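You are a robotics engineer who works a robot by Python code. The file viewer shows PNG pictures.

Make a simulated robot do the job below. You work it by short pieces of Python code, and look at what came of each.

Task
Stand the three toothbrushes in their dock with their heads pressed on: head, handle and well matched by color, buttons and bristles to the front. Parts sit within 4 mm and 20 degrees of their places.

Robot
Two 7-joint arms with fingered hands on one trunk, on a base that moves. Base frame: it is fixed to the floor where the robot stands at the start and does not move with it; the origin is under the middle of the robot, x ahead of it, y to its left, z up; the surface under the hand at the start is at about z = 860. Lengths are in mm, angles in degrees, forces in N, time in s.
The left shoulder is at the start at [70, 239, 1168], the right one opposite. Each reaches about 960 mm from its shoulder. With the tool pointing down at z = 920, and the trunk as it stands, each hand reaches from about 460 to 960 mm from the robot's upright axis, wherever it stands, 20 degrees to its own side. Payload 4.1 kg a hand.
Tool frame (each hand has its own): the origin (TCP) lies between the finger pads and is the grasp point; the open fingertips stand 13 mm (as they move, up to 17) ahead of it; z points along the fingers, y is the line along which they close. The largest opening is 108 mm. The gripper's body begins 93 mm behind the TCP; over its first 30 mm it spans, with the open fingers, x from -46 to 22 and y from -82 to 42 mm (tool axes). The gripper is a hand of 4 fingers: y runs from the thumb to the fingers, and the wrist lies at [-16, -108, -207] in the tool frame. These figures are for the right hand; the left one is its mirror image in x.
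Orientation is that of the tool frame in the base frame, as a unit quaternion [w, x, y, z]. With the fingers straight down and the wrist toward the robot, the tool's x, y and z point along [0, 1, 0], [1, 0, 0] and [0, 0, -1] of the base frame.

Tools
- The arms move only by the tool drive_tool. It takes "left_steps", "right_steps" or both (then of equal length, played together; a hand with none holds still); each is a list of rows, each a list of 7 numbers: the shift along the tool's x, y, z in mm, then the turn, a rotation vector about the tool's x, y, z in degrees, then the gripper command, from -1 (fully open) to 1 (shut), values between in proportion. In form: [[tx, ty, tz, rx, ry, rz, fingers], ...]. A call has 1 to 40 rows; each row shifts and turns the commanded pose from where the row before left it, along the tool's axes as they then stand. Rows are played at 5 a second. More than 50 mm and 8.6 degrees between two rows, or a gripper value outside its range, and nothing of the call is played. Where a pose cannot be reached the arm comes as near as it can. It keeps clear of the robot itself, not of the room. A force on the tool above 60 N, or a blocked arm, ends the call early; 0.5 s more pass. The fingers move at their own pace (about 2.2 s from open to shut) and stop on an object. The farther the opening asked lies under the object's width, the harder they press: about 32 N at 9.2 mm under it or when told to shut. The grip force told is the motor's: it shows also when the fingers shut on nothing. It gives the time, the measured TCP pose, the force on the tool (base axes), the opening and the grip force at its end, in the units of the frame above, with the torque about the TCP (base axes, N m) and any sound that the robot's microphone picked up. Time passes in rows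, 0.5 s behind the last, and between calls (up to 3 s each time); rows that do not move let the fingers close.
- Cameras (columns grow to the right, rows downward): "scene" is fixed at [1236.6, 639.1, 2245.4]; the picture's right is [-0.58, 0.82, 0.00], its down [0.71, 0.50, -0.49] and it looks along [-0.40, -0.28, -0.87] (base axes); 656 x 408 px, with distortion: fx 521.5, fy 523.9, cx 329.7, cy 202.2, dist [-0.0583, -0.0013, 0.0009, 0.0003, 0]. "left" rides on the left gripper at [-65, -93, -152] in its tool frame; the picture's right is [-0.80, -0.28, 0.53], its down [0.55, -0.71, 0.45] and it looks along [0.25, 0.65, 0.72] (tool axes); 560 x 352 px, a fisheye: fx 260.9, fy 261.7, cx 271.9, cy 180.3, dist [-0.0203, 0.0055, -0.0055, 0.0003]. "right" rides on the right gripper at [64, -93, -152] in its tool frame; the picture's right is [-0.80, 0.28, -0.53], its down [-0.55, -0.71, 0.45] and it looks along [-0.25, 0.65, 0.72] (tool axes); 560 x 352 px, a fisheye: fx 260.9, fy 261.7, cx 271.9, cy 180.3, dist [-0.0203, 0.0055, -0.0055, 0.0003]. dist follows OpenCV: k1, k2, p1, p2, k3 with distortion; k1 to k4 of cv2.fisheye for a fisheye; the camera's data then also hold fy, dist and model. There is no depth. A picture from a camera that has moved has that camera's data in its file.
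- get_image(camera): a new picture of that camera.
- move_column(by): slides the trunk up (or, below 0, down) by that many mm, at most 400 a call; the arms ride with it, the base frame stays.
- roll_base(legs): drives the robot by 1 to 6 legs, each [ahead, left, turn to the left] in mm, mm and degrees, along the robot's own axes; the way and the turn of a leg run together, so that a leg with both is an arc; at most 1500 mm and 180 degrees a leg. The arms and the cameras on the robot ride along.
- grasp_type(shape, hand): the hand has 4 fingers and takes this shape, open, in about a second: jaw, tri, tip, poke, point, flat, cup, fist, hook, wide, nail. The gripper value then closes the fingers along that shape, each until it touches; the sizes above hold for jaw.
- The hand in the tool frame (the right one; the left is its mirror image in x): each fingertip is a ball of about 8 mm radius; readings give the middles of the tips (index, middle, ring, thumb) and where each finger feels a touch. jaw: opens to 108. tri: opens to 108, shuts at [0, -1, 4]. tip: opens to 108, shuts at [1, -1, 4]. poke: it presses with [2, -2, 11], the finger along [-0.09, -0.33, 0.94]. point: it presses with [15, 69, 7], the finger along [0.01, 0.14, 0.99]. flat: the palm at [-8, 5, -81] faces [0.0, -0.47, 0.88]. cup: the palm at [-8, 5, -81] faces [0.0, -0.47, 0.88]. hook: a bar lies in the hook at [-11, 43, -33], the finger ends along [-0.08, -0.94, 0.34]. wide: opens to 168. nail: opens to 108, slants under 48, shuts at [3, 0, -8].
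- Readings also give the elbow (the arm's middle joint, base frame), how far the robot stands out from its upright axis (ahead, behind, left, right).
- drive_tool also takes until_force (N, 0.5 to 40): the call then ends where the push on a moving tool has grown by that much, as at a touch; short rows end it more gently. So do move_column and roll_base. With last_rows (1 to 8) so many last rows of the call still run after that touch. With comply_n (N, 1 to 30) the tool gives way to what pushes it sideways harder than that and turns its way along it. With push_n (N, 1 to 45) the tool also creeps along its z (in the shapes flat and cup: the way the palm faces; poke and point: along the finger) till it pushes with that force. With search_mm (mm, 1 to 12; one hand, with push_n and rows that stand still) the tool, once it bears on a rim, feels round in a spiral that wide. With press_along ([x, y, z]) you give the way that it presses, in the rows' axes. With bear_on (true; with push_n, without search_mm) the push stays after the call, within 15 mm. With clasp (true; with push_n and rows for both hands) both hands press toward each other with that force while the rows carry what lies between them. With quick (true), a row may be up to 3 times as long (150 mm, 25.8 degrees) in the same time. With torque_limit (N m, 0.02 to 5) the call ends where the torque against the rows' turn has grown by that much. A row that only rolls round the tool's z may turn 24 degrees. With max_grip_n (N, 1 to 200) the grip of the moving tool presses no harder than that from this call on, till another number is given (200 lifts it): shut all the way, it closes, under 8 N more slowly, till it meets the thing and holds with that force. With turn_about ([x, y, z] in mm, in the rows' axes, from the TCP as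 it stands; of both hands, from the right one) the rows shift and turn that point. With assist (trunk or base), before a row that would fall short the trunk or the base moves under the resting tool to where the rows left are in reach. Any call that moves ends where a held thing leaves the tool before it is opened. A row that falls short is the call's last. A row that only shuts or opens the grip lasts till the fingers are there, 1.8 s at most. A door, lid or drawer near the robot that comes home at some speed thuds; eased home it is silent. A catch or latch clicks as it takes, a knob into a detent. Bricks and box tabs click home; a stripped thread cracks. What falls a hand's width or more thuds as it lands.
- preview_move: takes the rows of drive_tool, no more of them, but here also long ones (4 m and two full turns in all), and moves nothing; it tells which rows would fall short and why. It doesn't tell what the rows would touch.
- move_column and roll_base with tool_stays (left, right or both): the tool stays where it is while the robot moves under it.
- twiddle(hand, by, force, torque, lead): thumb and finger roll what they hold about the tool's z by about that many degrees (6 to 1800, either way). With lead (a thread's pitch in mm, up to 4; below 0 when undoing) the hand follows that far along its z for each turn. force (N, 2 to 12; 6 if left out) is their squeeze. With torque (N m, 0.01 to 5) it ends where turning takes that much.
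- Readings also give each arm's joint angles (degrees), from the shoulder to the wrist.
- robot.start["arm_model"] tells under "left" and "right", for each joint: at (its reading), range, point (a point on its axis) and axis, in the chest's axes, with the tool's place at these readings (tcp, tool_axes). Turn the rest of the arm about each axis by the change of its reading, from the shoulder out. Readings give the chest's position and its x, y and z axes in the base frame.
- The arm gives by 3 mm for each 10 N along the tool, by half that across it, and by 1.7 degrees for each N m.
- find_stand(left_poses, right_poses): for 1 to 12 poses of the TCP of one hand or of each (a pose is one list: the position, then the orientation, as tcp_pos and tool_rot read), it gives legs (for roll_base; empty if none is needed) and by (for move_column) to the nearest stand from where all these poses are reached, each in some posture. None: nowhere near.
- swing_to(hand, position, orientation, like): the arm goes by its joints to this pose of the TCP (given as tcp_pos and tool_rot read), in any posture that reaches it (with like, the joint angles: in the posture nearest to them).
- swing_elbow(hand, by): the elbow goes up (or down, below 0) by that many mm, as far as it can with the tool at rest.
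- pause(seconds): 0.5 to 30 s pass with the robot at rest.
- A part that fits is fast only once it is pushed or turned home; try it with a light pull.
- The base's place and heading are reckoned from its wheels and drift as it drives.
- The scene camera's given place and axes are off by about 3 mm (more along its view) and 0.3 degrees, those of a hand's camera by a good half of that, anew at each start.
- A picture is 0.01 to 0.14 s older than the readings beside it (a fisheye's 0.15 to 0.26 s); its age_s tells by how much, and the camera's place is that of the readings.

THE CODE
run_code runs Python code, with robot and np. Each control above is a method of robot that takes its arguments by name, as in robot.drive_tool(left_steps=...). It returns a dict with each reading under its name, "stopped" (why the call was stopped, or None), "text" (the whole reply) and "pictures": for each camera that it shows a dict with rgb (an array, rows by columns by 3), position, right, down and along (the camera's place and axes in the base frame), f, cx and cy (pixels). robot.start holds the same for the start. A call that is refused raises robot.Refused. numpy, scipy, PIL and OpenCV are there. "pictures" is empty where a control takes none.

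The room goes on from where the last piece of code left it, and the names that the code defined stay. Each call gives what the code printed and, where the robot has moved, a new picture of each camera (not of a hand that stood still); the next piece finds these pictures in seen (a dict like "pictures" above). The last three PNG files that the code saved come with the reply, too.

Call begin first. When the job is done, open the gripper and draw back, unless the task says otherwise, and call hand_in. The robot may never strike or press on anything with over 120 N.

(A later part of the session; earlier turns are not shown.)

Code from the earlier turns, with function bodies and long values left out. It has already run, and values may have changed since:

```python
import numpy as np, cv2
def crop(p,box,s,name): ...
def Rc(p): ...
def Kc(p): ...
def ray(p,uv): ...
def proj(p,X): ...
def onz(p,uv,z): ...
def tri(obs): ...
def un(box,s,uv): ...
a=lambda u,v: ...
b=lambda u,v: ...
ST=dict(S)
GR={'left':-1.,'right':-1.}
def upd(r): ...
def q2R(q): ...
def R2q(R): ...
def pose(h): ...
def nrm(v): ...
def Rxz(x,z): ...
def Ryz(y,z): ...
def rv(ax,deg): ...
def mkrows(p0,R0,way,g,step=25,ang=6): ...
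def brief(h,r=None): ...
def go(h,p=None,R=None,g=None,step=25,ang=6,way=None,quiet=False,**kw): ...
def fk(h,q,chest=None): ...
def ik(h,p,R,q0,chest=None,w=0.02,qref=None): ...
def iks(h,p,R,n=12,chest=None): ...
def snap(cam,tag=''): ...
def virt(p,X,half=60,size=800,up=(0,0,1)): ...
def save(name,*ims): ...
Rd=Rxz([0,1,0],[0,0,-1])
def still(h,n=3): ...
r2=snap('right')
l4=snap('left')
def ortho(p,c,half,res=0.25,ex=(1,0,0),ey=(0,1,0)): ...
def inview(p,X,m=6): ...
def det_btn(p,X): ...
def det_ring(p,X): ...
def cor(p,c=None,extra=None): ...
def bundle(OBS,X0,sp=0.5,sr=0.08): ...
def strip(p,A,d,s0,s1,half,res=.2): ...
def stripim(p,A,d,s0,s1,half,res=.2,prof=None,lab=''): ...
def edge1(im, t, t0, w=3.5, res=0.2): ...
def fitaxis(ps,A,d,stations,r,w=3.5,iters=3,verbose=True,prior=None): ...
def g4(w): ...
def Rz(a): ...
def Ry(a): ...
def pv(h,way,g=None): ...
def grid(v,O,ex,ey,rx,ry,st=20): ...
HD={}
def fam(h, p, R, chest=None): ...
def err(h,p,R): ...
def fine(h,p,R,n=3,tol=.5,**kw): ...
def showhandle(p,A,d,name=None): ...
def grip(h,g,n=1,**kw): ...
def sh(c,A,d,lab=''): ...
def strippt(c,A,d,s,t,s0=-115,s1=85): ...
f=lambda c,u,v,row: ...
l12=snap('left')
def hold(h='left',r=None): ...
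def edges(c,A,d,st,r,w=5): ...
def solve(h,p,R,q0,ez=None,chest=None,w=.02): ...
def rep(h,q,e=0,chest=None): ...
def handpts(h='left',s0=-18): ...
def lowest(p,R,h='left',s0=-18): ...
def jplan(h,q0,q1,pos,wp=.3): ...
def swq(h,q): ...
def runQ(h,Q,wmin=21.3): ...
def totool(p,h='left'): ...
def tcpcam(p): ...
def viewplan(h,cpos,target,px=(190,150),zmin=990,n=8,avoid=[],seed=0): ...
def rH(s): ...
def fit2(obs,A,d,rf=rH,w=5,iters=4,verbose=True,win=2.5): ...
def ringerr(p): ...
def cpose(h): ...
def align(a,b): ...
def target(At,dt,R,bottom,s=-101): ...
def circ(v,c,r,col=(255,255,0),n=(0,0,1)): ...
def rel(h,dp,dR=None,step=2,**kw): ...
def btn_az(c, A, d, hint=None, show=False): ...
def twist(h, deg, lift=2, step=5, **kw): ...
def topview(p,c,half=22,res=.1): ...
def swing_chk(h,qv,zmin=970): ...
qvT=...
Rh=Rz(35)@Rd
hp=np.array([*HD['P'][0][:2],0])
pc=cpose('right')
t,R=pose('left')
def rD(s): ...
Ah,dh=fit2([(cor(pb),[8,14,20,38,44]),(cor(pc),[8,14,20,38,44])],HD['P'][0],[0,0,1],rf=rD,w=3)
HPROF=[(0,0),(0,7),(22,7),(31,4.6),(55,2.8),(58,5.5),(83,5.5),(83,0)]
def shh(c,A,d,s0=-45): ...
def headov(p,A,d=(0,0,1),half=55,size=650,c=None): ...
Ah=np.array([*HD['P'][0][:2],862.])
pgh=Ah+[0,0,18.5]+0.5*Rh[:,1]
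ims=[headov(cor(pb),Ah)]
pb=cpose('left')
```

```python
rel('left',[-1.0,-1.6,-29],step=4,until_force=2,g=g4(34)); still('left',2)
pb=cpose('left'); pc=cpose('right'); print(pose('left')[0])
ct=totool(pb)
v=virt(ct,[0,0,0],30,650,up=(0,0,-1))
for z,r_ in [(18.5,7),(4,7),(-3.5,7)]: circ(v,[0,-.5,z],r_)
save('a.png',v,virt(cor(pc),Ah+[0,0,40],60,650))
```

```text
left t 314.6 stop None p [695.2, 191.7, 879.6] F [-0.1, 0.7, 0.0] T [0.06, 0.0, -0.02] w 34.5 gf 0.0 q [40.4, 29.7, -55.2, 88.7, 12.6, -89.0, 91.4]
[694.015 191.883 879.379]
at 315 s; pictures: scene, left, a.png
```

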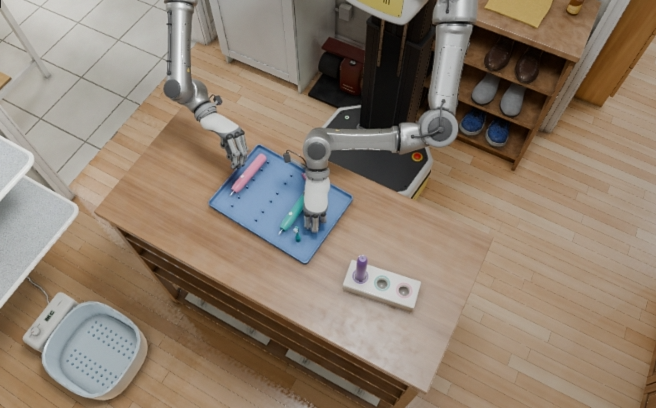

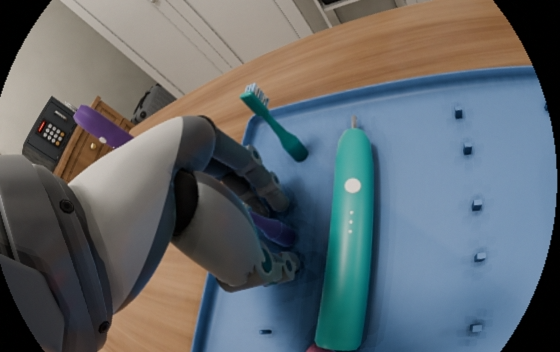

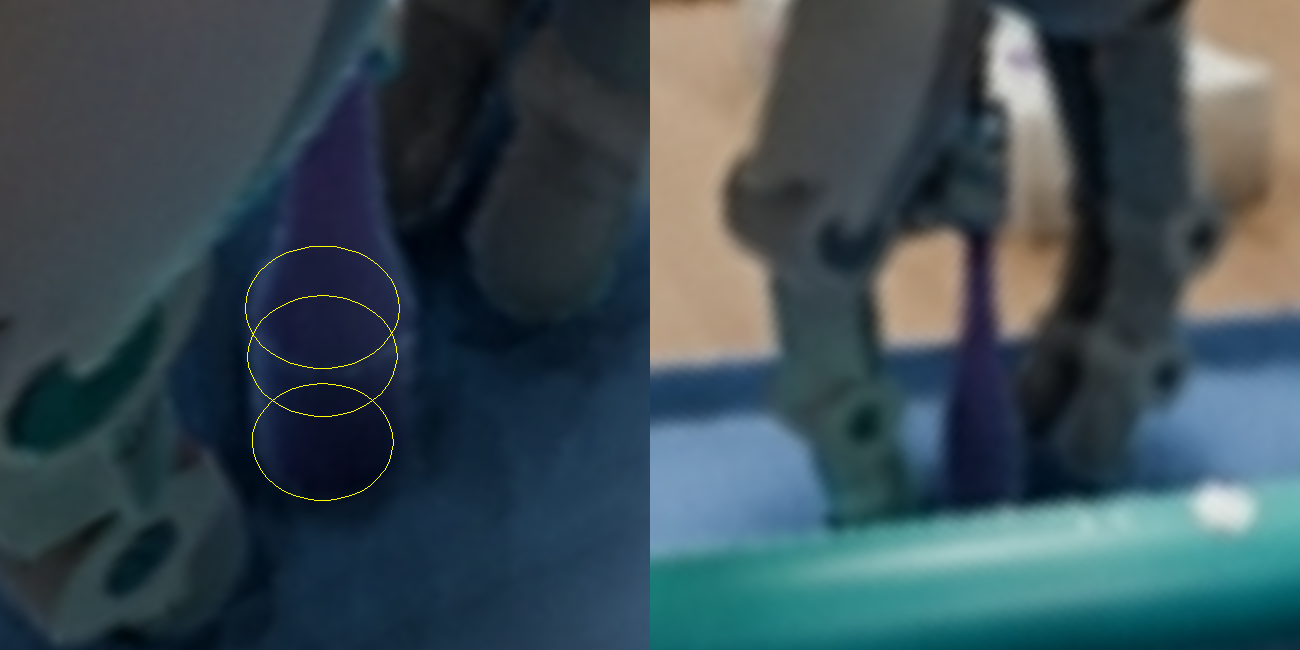

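```python
grip('left',1.0,4,max_grip_n=7); hold(r=upd(robot.pause(seconds=1.5)))
rel('left',[0,0,30],step=3); still('left'); hold()
pb=cpose('left'); pc=cpose('right')
ct=totool(pb)
v=virt(ct,[0,0,0],30,650,up=(0,0,-1))
for z,r_ in [(18.5,7),(4,7),(-3.5,7)]: circ(v,[0,-.5,z],r_)
save('a.png',v,virt(cor(pc),Ah+[0,0,60],70,650))
```

```text
left t 317.4 stop None p [695.2, 191.7, 879.6] F [0.8, 0.9, 0.3] T [0.01, -0.07, -0.03] w 5.3 gf 4.6 q [40.4, 29.7, -55.2, 88.7, 12.5, -89.0, 91.4]
   > left_mean force: [0.46, 0.14, 0.11]
   > left_touch: [[-6.4, 3.3, 5.0], [5.1, 4.7, 4.3], -, [-0.2, -8.1, 2.8]]
   > right_mean force: [0.13, 0.1, -0.01]
[[-9.8, 7.7, 4.6], [9.7, 8.6, 3.5], [27.3, -8.4, -65.6], [-0.4, -14.5, 3.4]]
t 318.9 w 5.7 gf 4.9 tips [[-9.4, 7.6, 5.4], [9.7, 8.6, 3.5], [27.6, -5.3, -69.5], [-0.4, -14.5, 3.4]] ['left_touch: [[-5.8, 3.1, 5.0], [4.6, 4.0, 3.6], -, [-0.4, -8.4, 3.0]]'] ['left_mean force: [0.56, 0.1, -0.11]'] None
left t 321.4 stop None p [694.6, 192.7, 910.4] F [-0.1, -1.1, 0.3] T [0.0, -0.02, -0.01] w 5.1 gf 5.1 q [41.8, 31.0, -53.9, 92.5, 14.4, -92.8, 90.7]
   > left_touch: [[-6.1, 3.2, 5.2], [4.8, 4.2, 3.6], -, [0.3, -8.1, 2.8]]
t 322.5 w 5.1 gf 5.1 tips [[-10.1, 6.9, 5.0], [9.8, 8.0, 3.9], [27.6, -5.3, -69.5], [-0.4, -14.5, 3.4]] ['left_touch: [[-6.2, 2.7, 4.9], [5.1, 4.2, 4.3], -, [0.1, -7.7, 3.1]]'] ['left_mean force: [0.06, 0.13, -0.09]'] None
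at 322 s; pictures: scene, left, a.png
```

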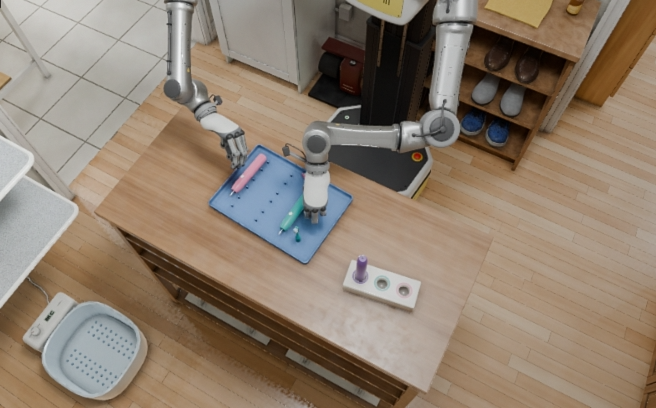

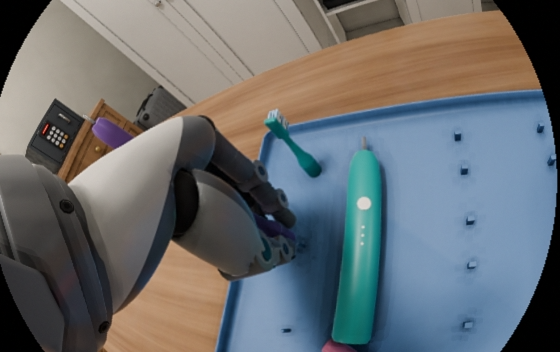

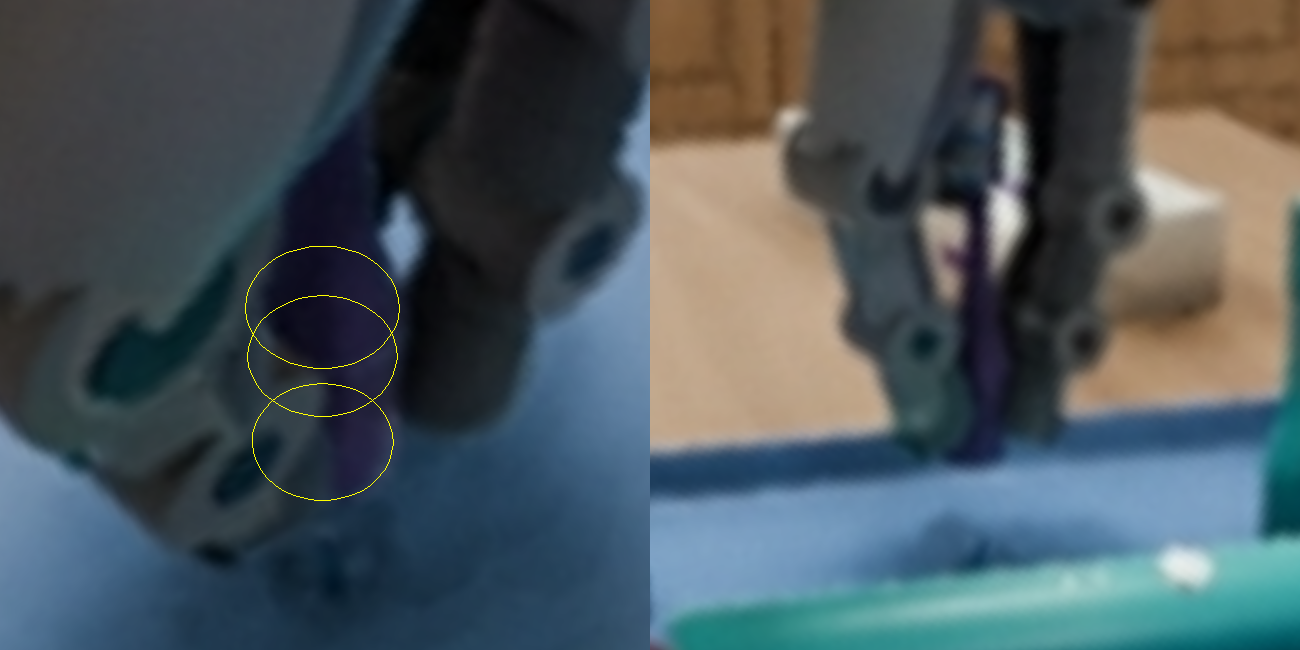

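```python
Rh2=Rz(35-53)@Rd
top=np.array([770.3,411.3,1042.])
p,R=pose('left')
go('left',way=[(p+[0,0,70],R),([715,300,1060],Rz(10)@Rd),(top+[-15,-15,45],Rh2),(top+[0,0,40],Rh2)],step=15,ang=5); still('left'); hold()
qvD2=viewplan('right',[680,130,1050],[770,411,1050],px=(200,150),avoid=[(np.array([700,350,1230]),60),(np.array([770,411,1080]),70),(np.array([750,400,1160]),80),(np.array([660,350,1230]),60)],zmin=1000,n=3)
```

```text
left t 328.5 stop None p [770.4, 411.4, 1081.0] F [0.4, -0.9, 0.2] T [0.0, 0.0, 0.0] w 3.6 gf 4.9 q [50.2, 59.1, -37.4, 83.2, 67.3, -62.9, 10.0]
   > left_touch: [[-5.9, 2.7, 5.0], [5.2, 4.4, 4.6], -, [0.4, -8.4, 4.3]]
t 329.6 w 4.0 gf 4.7 tips [[-10.1, 6.9, 5.0], [9.8, 8.0, 3.9], [27.6, -5.3, -69.5], [-0.2, -14.2, 2.9]] ['left_touch: [[-6.5, 2.9, 5.5], [5.3, 4.1, 3.8], -, [0.2, -7.2, 3.6]]'] ['left_mean force: [0.04, -0.04, -0.06]'] None
3 [  84.   -1.  -95.   17. -143.  -39. -154.] tcp [ 797.  268. 1076.] cam [ 674.  125. 1050.] wr [ 703.   57. 1115.] elb [ 445. -101. 1257.] z [ 0.64  0.61 -0.47]
3 [  83.   -1.  -90.   17. -148.  -38. -153.] tcp [ 798.  268. 1075.] cam [ 675.  126. 1050.] wr [ 703.   58. 1115.] elb [ 445. -102. 1256.] z [ 0.63  0.61 -0.48]
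3 [  87.   -2. -117.   17. -117.  -41. -157.] tcp [ 796.  267. 1076.] cam [ 672.  125. 1053.] wr [ 700.   57. 1118.] elb [ 445.  -97. 1265.] z [ 0.63  0.6  -0.48]
at 330 s; pictures: scene, left
```

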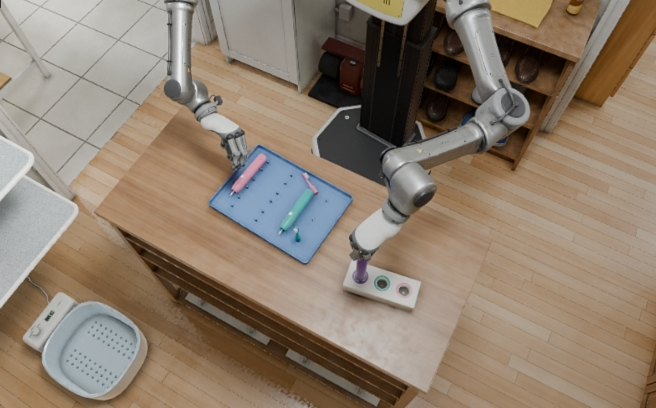

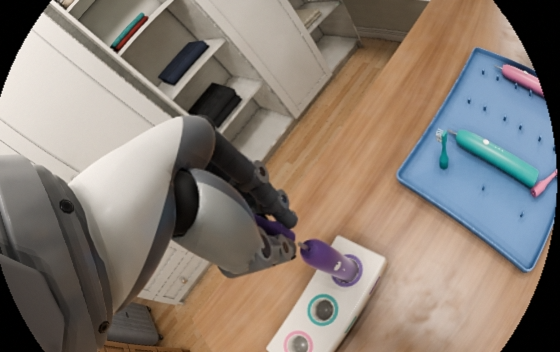

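```python
qvD2=viewplan('right',[660,115,1055],[770,411,1050],px=(200,150),avoid=[(np.array([700,350,1230]),60),(np.array([770,411,1080]),70),(np.array([750,400,1160]),80),(np.array([660,350,1230]),60)],zmin=1000,n=2)
swing_chk('right',qvD2); still('right')
pb=cpose('left'); pc=cpose('right'); t,R=pose('left'); print(t)
def bright(v,g=0.7):
    v=dict(v); v['rgb']=(255*(v['rgb']/255.)**g).astype(np.uint8); return v
save('a.png',bright(virt(cor(pb),top+[0,0,15],35,650)),bright(virt(cor(pc),top+[0,0,45],75,650)))
```

```text
1 [  84.    6.  -96.   30. -136.  -32. -157.] tcp [ 789.  252. 1072.] cam [ 659.  114. 1056.] wr [ 691.   44. 1117.] elb [ 461. -143. 1268.] z [ 0.61  0.6  -0.52]
1 [  83.    6.  -91.   31. -142.  -31. -157.] tcp [ 788.  253. 1073.] cam [ 659.  114. 1056.] wr [ 690.   45. 1117.] elb [ 461. -149. 1265.] z [ 0.62  0.59 -0.52]
[[726.0, -45.0, 1009.0], [745.0, -6.0, 1016.0], [760.0, 34.0, 1025.0], [772.0, 74.0, 1034.0], [781.0, 113.0, 1042.0], [787.0, 151.0, 1051.0], [790.0, 187.0, 1059.0], [790.0, 221.0, 1066.0], [789.0, 252.0, 1072.0]]
dt 2.5 dq [-0.  2.  2.  3. -1.  2. -1.] p [788.7, 252.6, 1071.2] w 7.6 [] None
[ 768.061  410.906 1080.884]
at 333 s; pictures: scene, right, a.png
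```

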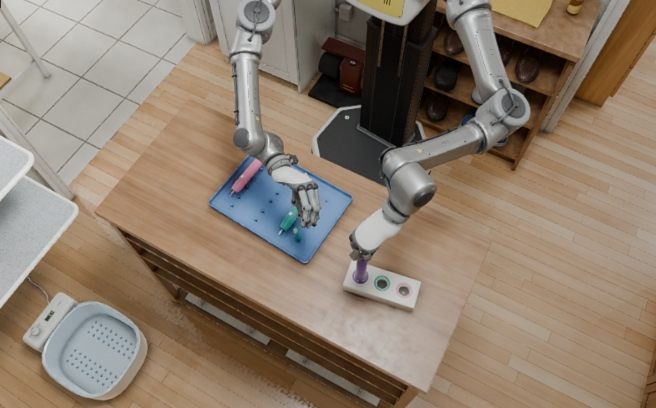

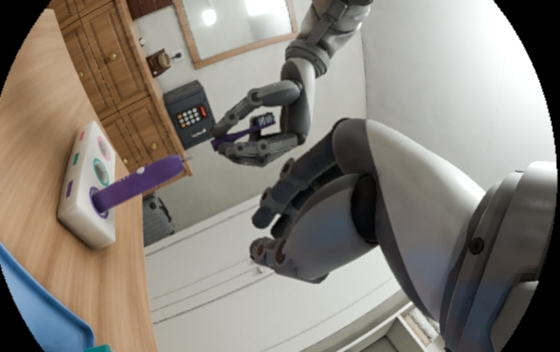

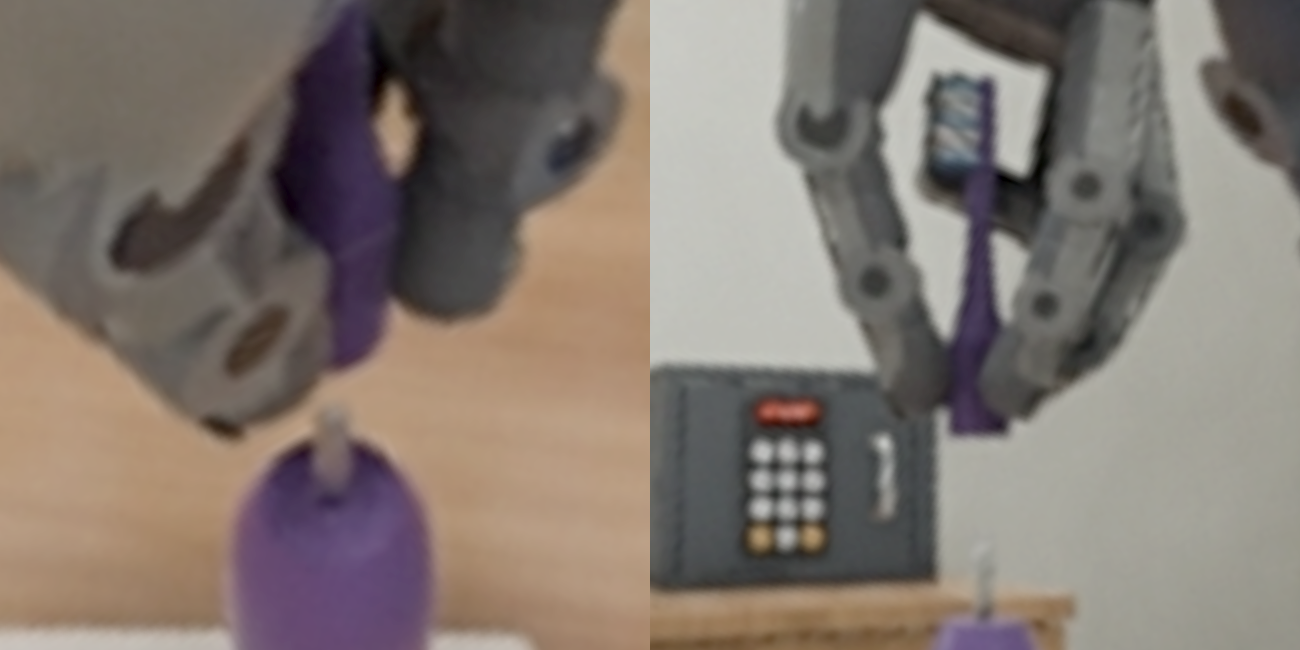

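```python
rel('left',[.8,-.7,-21.5],step=4,until_force=2); still('left')
pb=cpose('left'); pc=cpose('right'); print(pose('left')[0])
def gl(v,st=50):
    v=dict(v); im=v['rgb'].copy()
    for x in range(25,im.shape[1],st):
        im[::8,x]=(255,255,0)
    v['rgb']=im; return v
save('a.png',gl(bright(virt(cor(pb),top+[0,0,0],26,650))),gl(bright(virt(cor(pc),top+[0,0,0],26,650))))
```

```text
left t 334.9 stop None p [771.3, 410.8, 1059.4] F [0.4, 0.3, 0.4] T [0.03, 0.02, -0.01] w 4.1 gf 4.8 q [48.9, 58.0, -37.8, 82.6, 66.1, -61.2, 9.9]
   > left_touch: [[-5.8, 3.1, 3.3], [5.1, 4.2, 3.9], -, [-0.1, -6.1, 2.8]]
[ 769.347  410.901 1059.065]
at 336 s; pictures: scene, left, a.png
```

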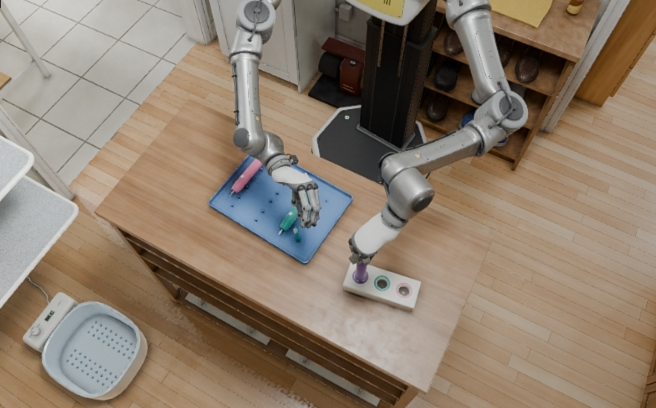

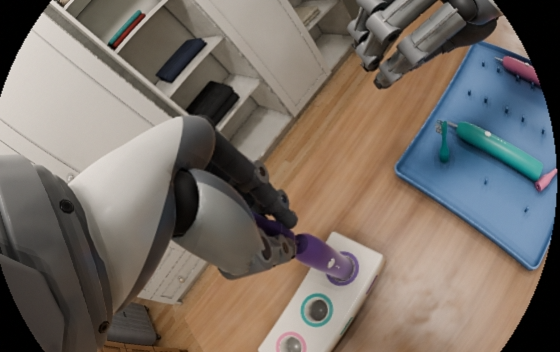

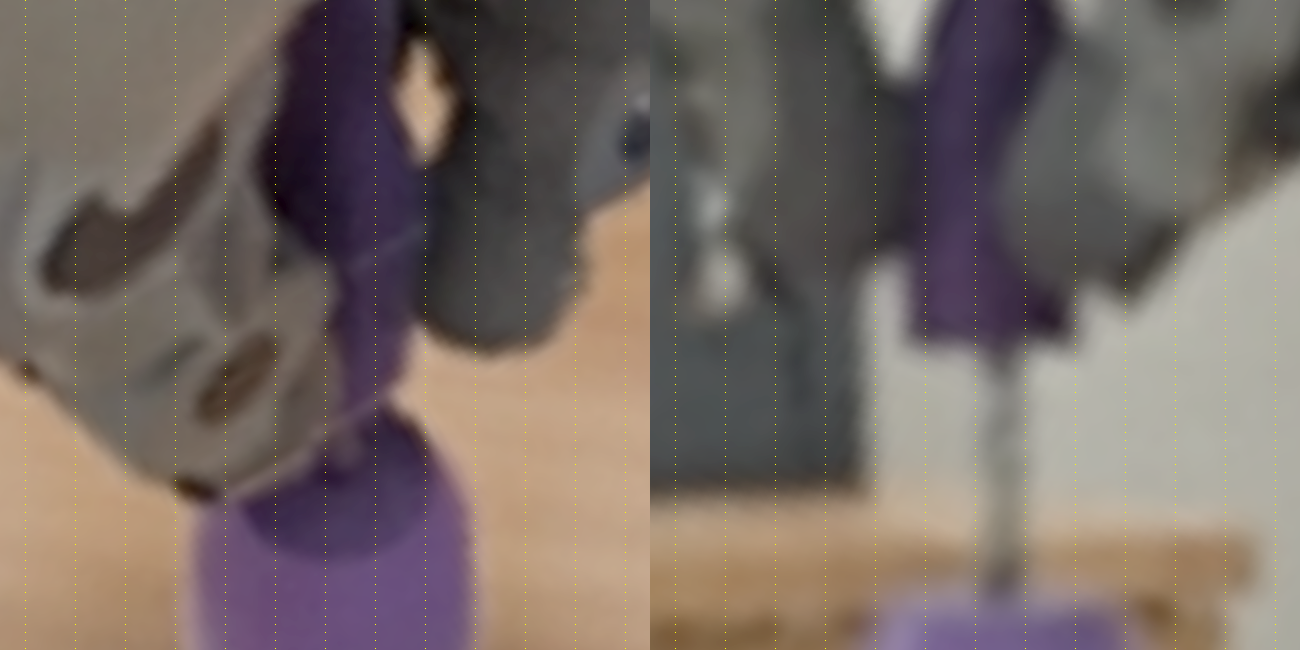

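```python
rel('left',[.8,-.15,0],quiet=True); still('left',1)
r=rel('left',[0,0,-20],step=1,until_force=2); hold(r=upd(robot.pause(seconds=1)))
pb=cpose('left'); pc=cpose('right'); print(pose('left')[0])
save('a.png',gl(bright(virt(cor(pb),top+[0,0,-10],26,650))),gl(bright(virt(cor(pc),top+[0,0,-10],26,650))))
```

```text
left t 339.6 stop stopped in row 8 (left hand): the force on the tool changed by as much as was asked; the commanded pose now lies on the row's line, as far along as the tool got p [772.2, 410.1, 1053.6] F [-0.2, 0.3, -1.0] T [-0.01, -0.03, -0.02] w 4.1 gf 5.6 q [48.7, 57.5, -38.0, 81.9, 65.8, -60.7, 9.6]
   > left_touch: [[-6.1, 2.8, 3.7], [6.6, 4.3, 4.3], -, [-0.5, -7.3, 3.1]]
t 340.6 w 3.7 gf 5.1 tips [[-10.1, 6.9, 5.0], [10.0, 8.0, 4.4], [27.2, -4.6, -68.8], [0.0, -13.5, 3.6]] ['left_touch: [[-6.1, 3.1, 3.7], [6.1, 3.4, 4.3], -, [0.5, -7.1, 3.6]]'] ['left_mean force: [0.0, -0.21, -0.2]'] None
[ 772.268  409.825 1053.7  ]
at 341 s; pictures: scene, left, a.png
```

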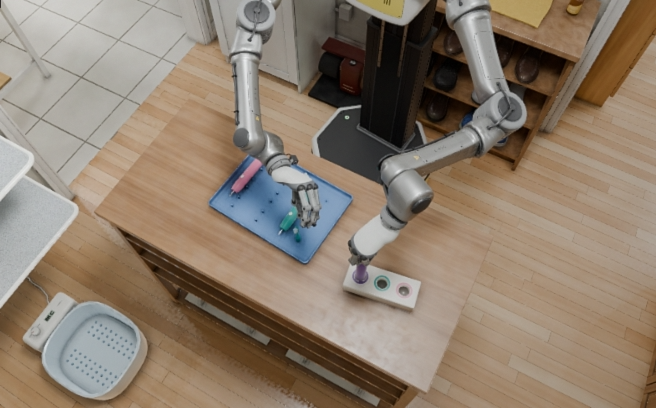

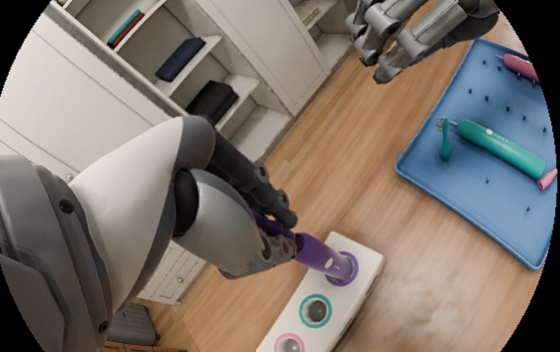

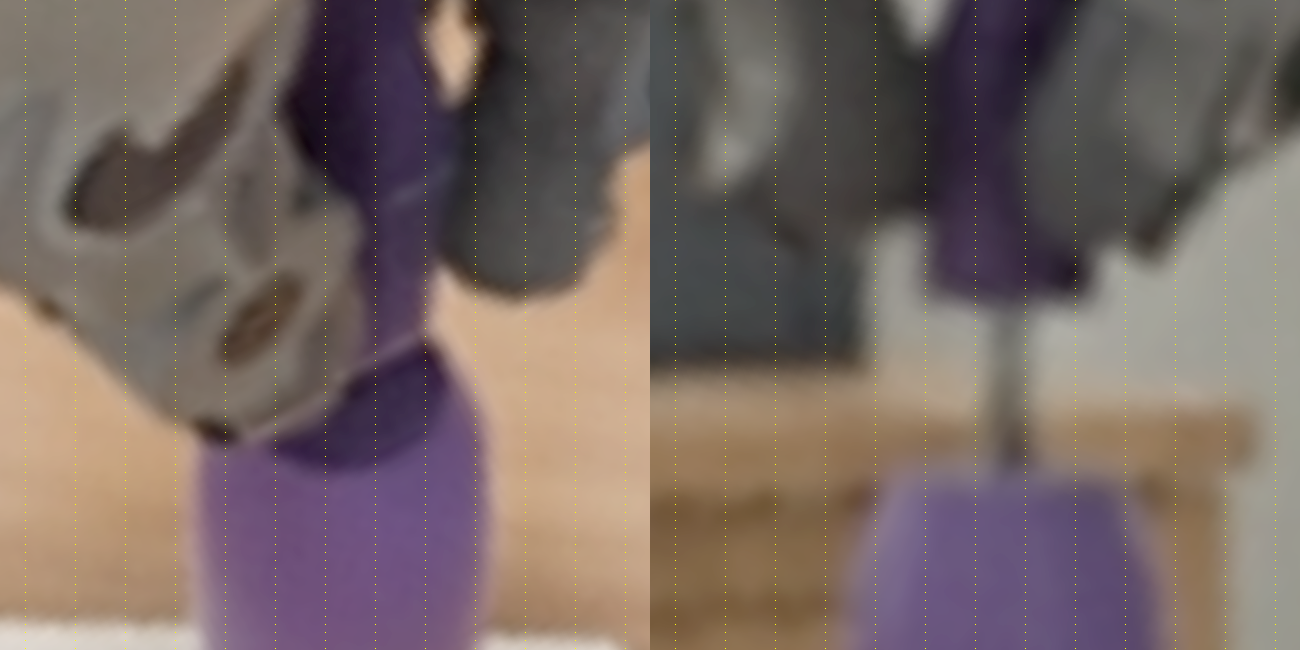

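```python
r=rel('left',[0,0,-15],step=1,until_force=3.5); hold(r=upd(robot.pause(seconds=1)))
pb=cpose('left'); pc=cpose('right'); print(pose('left')[0])
save('a.png',gl(bright(virt(cor(pb),top+[0,0,-10],26,650))),gl(bright(virt(cor(pc),top+[0,0,-10],26,650))))
```

```text
left t 342.2 stop stopped in row 6 (left hand): the force on the tool changed by as much as was asked; the commanded pose now lies on the row's line, as far along as the tool got p [771.8, 409.9, 1051.1] F [0.5, -0.7, 1.7] T [0.0, -0.01, 0.03] w 4.5 gf 6.6 q [48.5, 57.5, -38.0, 82.0, 65.7, -60.6, 9.6]
   > left_touch: [[-6.3, 3.3, 3.9], [6.1, 3.9, 4.3], -, [0.0, -7.2, 3.8]]
t 343.2 w 4.6 gf 5.8 tips [[-9.0, 6.2, 4.0], [10.4, 7.6, 3.7], [26.8, -5.9, -68.8], [0.0, -14.0, 3.4]] ['left_touch: [[-6.8, 3.5, 3.8], [5.2, 3.4, 4.1], -, [-0.2, -7.3, 4.5]]'] ['left_mean force: [-0.02, -0.21, 1.91]'] None
[ 770.336  409.829 1052.071]
at 343 s; pictures: scene, a.png
```

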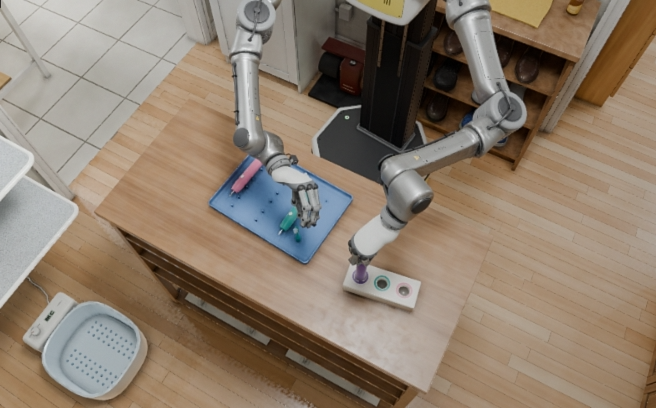

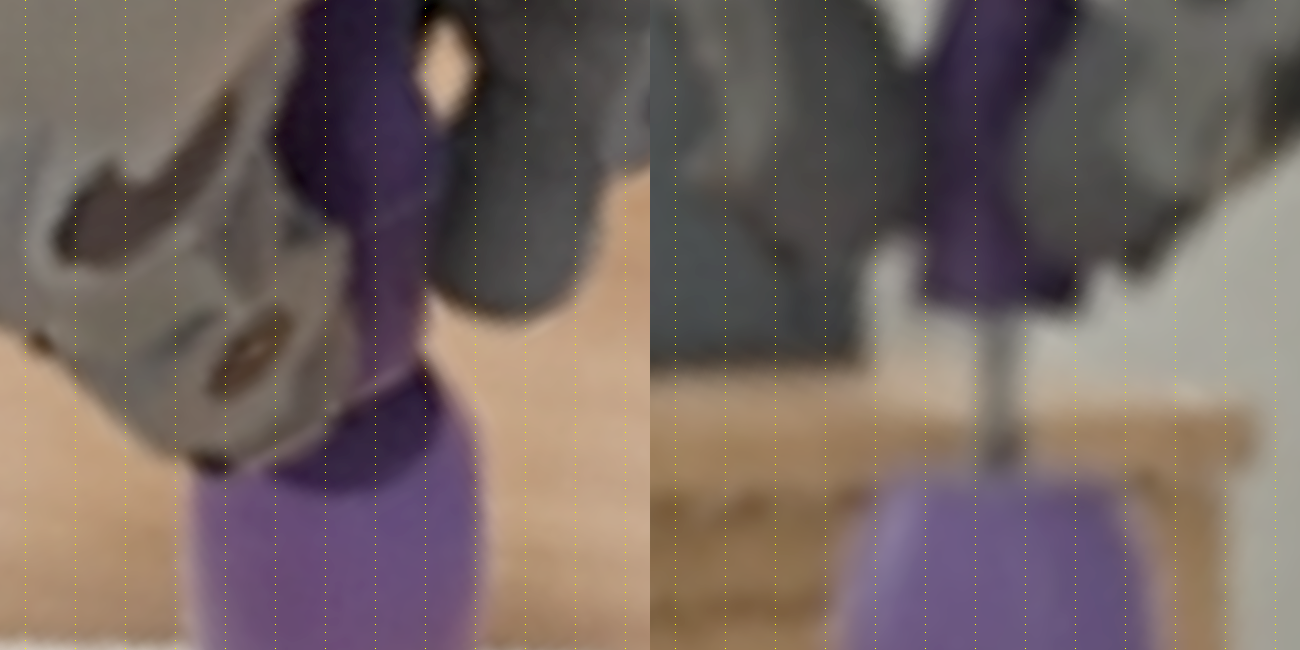

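```python
grip('left',1.0,4,max_grip_n=15)
def mf(h='left'): return np.array(ST.get(h+'_mean force',[np.nan]*3))
def heard(r): return [l for l in r['text'].split('\n') if 'heard' in l]
def press(h,n,dz=1.0,fmax=12,ax=(0,0,-1)):
    for i in range(n):
        p,R=pose(h); st=R.T@(np.array(ax)*dz)
        r=upd(robot.drive_tool(**{h+'_steps':[[*map(float,st),0,0,0,GR[h]]]+[[0,0,0,0,0,0,GR[h]]]*3}))
        print(i,'z',r[h+'_tcp_pos'][2],'F',mf(h),'w',r[h+'_gripper_width'],heard(r),r['stopped'])
        if r['stopped'] or mf(h)[2]>fmax: break
press('left',8,1.0,10); hold()
pb=cpose('left'); pc=cpose('right')
save('a.png',gl(bright(virt(cor(pb),top+[0,0,-10],26,650))),gl(bright(virt(cor(pc),top+[0,0,-10],26,650))))
save('b.png',bright(virt(cor(pc),top+[0,0,0],90,800)))
```

```text
left t 344.5 stop None p [771.7, 409.9, 1051.0] F [0.1, -0.2, 2.4] T [0.0, 0.0, 0.01] w 4.0 gf 10.6 q [48.5, 57.5, -38.0, 82.0, 65.7, -60.6, 9.6]
   > left_mean force: [0.02, -0.22, 1.62]
   > left_touch: [[-6.8, 3.0, 4.2], [5.6, 4.2, 4.3], -, [-0.3, -6.3, 3.6]]
   > right_mean force: [0.19, -0.01, 0.02]
[[-9.2, 6.6, 4.3], [10.4, 7.6, 3.7], [27.1, -5.0, -69.7], [-0.1, -12.5, 2.8]]
0 z 1052.7 F [-0.3  -0.05  2.7 ] w 3.7 [] None
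1 z 1051.0 F [-0.21 -0.14  2.62] w 3.7 [] None
2 z 1050.5 F [-0.08  0.13  2.52] w 3.7 [] None
3 z 1046.8 F [-0.07  0.09  2.55] w 3.7 [] None
4 z 1048.0 F [0.12 0.09 2.68] w 3.7 [] None
5 z 1046.7 F [-0.29 -0.47  3.38] w 3.7 [] None
6 z 1046.2 F [-0.11 -0.5   4.24] w 3.4 [] None
7 z 1045.0 F [-0.14 -0.03  4.81] w 3.4 [] None
t 354.9 w 3.4 gf 14.8 tips [[-9.2, 6.6, 4.3], [9.1, 8.2, 4.2], [27.1, -5.0, -69.7], [-0.1, -12.5, 2.8]] ['left_touch: [[-7.2, 2.2, 3.5], [6.2, 4.0, 3.1], -, [-1.1, -7.1, 3.3]]'] ['left_mean force: [-0.14, -0.03, 4.81]'] None
at 355 s; pictures: scene, left, a.png, b.png
```

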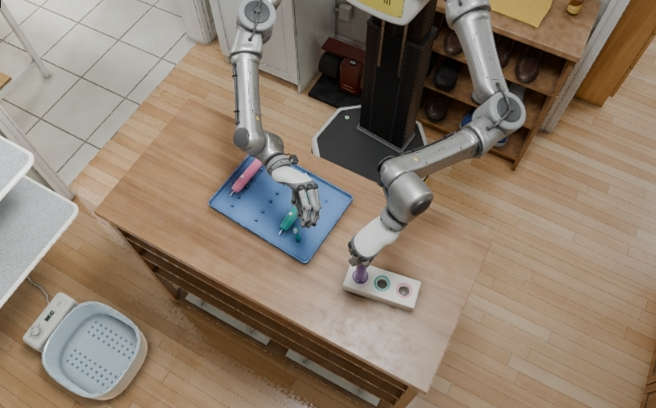

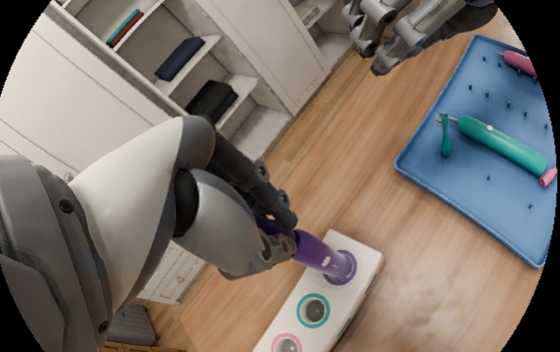

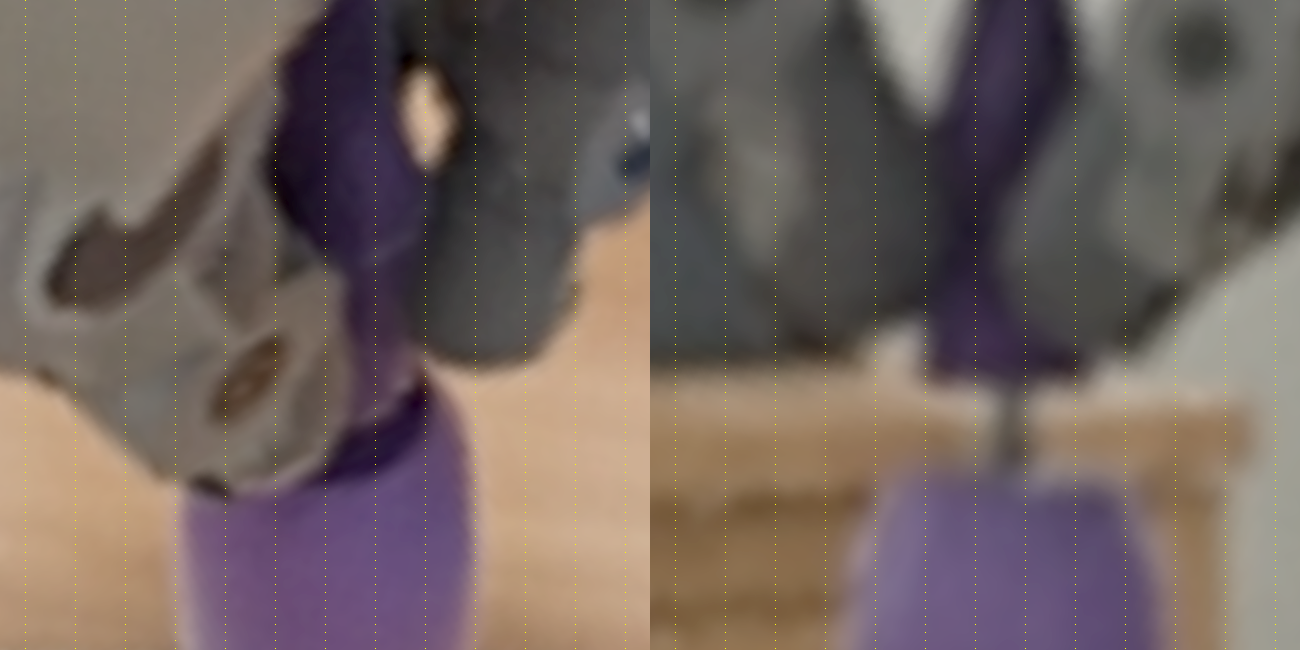

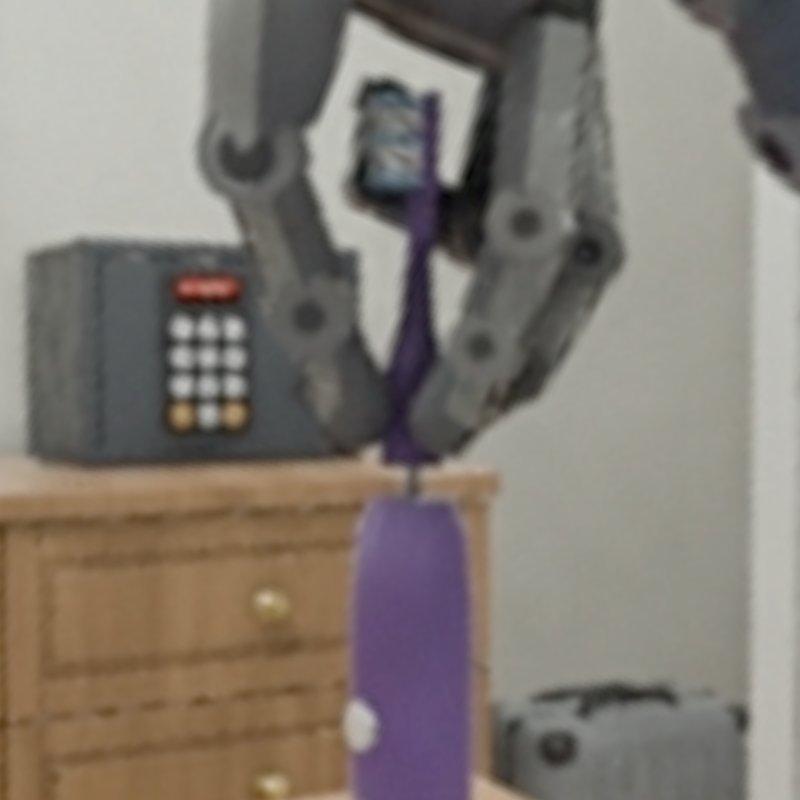

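```python
press('left',12,1.0,13); hold()
pb=cpose('left'); pc=cpose('right')
save('a.png',gl(bright(virt(cor(pb),top+[0,0,-10],26,650))),gl(bright(virt(cor(pc),top+[0,0,-10],26,650))))
save('b.png',bright(virt(cor(pc),top+[0,0,0],90,800)))
```

```text
0 z 1044.2 F [-0.28  0.32  5.65] w 3.4 [] None
1 z 1043.7 F [-0.26  0.14  6.54] w 3.8 [] None
2 z 1043.7 F [-0.34  0.08  6.68] w 3.8 [] None
3 z 1043.2 F [-0.17 -0.05  7.93] w 3.9 [] None
4 z 1043.3 F [ 0.02 -0.33  8.95] w 4.1 [] None
5 z 1041.7 F [-0.11 -0.31  9.94] w 4.1 [] None
6 z 1041.6 F [-0.66 -0.27  9.53] w 4.1 [] None
7 z 1038.7 F [-0.19 -0.61  7.9 ] w 4.3 [] None
8 z 1037.2 F [-0.4  -0.37  7.82] w 4.1 ['heard: snap'] None
9 z 1038.1 F [-0.57 -0.39  8.71] w 4.1 [] None
10 z 1037.5 F [-0.3  -0.08  8.48] w 5.0 [] None
11 z 1037.2 F [-0.44  0.09  9.64] w 4.9 [] None
t 370.5 w 4.9 gf 15.3 tips [[-10.1, 4.0, 4.2], [10.2, 7.7, 3.8], [27.1, -5.0, -69.7], [0.1, -11.9, 2.5]] ['left_touch: [[-5.4, 2.6, 4.4], [6.1, 5.3, 6.1], -, [0.6, -7.2, 2.1]]'] ['left_mean force: [-0.44, 0.09, 9.64]'] None
at 370 s; pictures: scene, left, a.png, b.png
```

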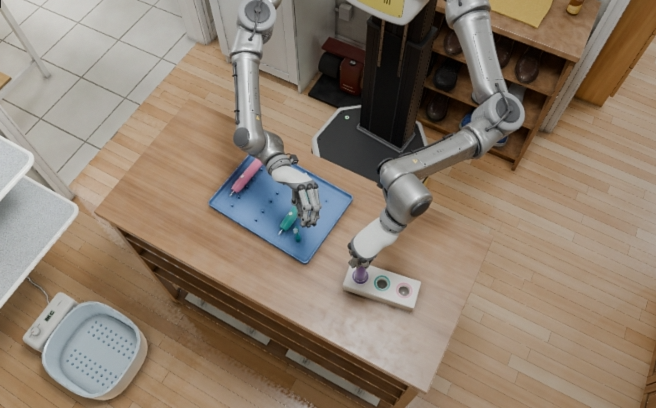

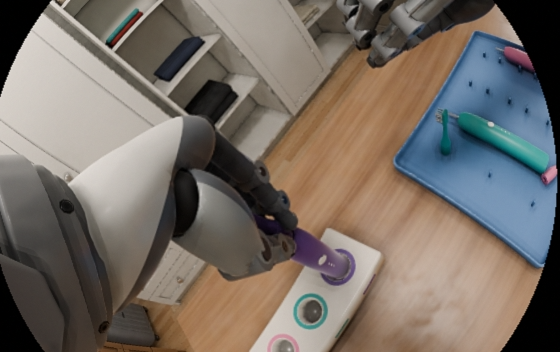

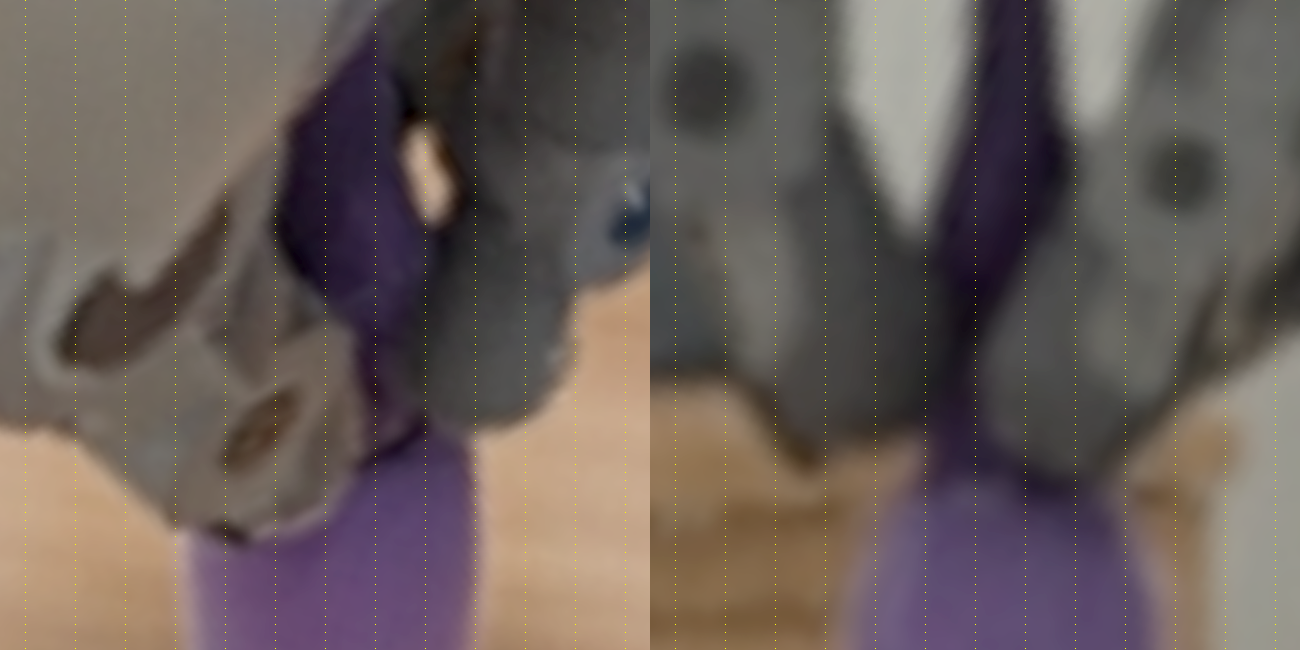

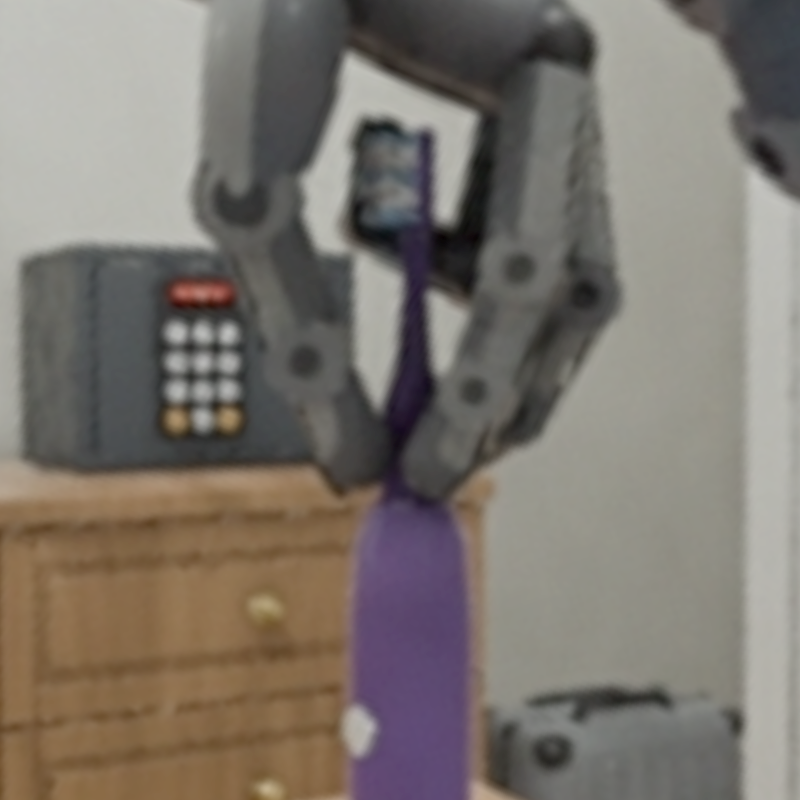

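```python
rel('left',[0,0,3],quiet=True); grip('left',g4(50),3)
rel('left',[0,0,100],step=8,until_force=3); still('left')
pb=cpose('left'); pc=cpose('right')
save('a.png',bright(virt(cor(pb),top+[0,0,10],60,650)),bright(virt(cor(pc),top+[0,0,-40],130,650)))
save('b.png',topview(pb,[770,411,1104],res=.07),gl(bright(virt(cor(pc),top+[0,0,-10],26,629))))
```

```text
left t 374.4 stop None p [773.3, 409.2, 1038.0] F [-0.8, 0.4, -0.7] T [-0.03, -0.01, 0.0] w 49.9 gf 0.0 q [47.6, 56.7, -38.1, 81.3, 65.0, -59.4, 9.2]
   > left_mean force: [0.18, 0.12, 0.21]
   > right_mean force: [0.12, 0.05, 0.0]
[[-8.9, 31.8, 4.2], [9.8, 33.5, 4.6], [27.6, -7.9, -60.8], [3.6, -32.9, 4.2]]
left t 378.9 stop None p [773.4, 409.9, 1134.8] F [0.0, 0.4, -0.1] T [0.01, -0.02, -0.01] w 49.9 gf 0.1 q [54.2, 60.2, -35.6, 83.6, 69.3, -68.0, 10.2]
at 380 s; pictures: scene, left, a.png, b.png
```

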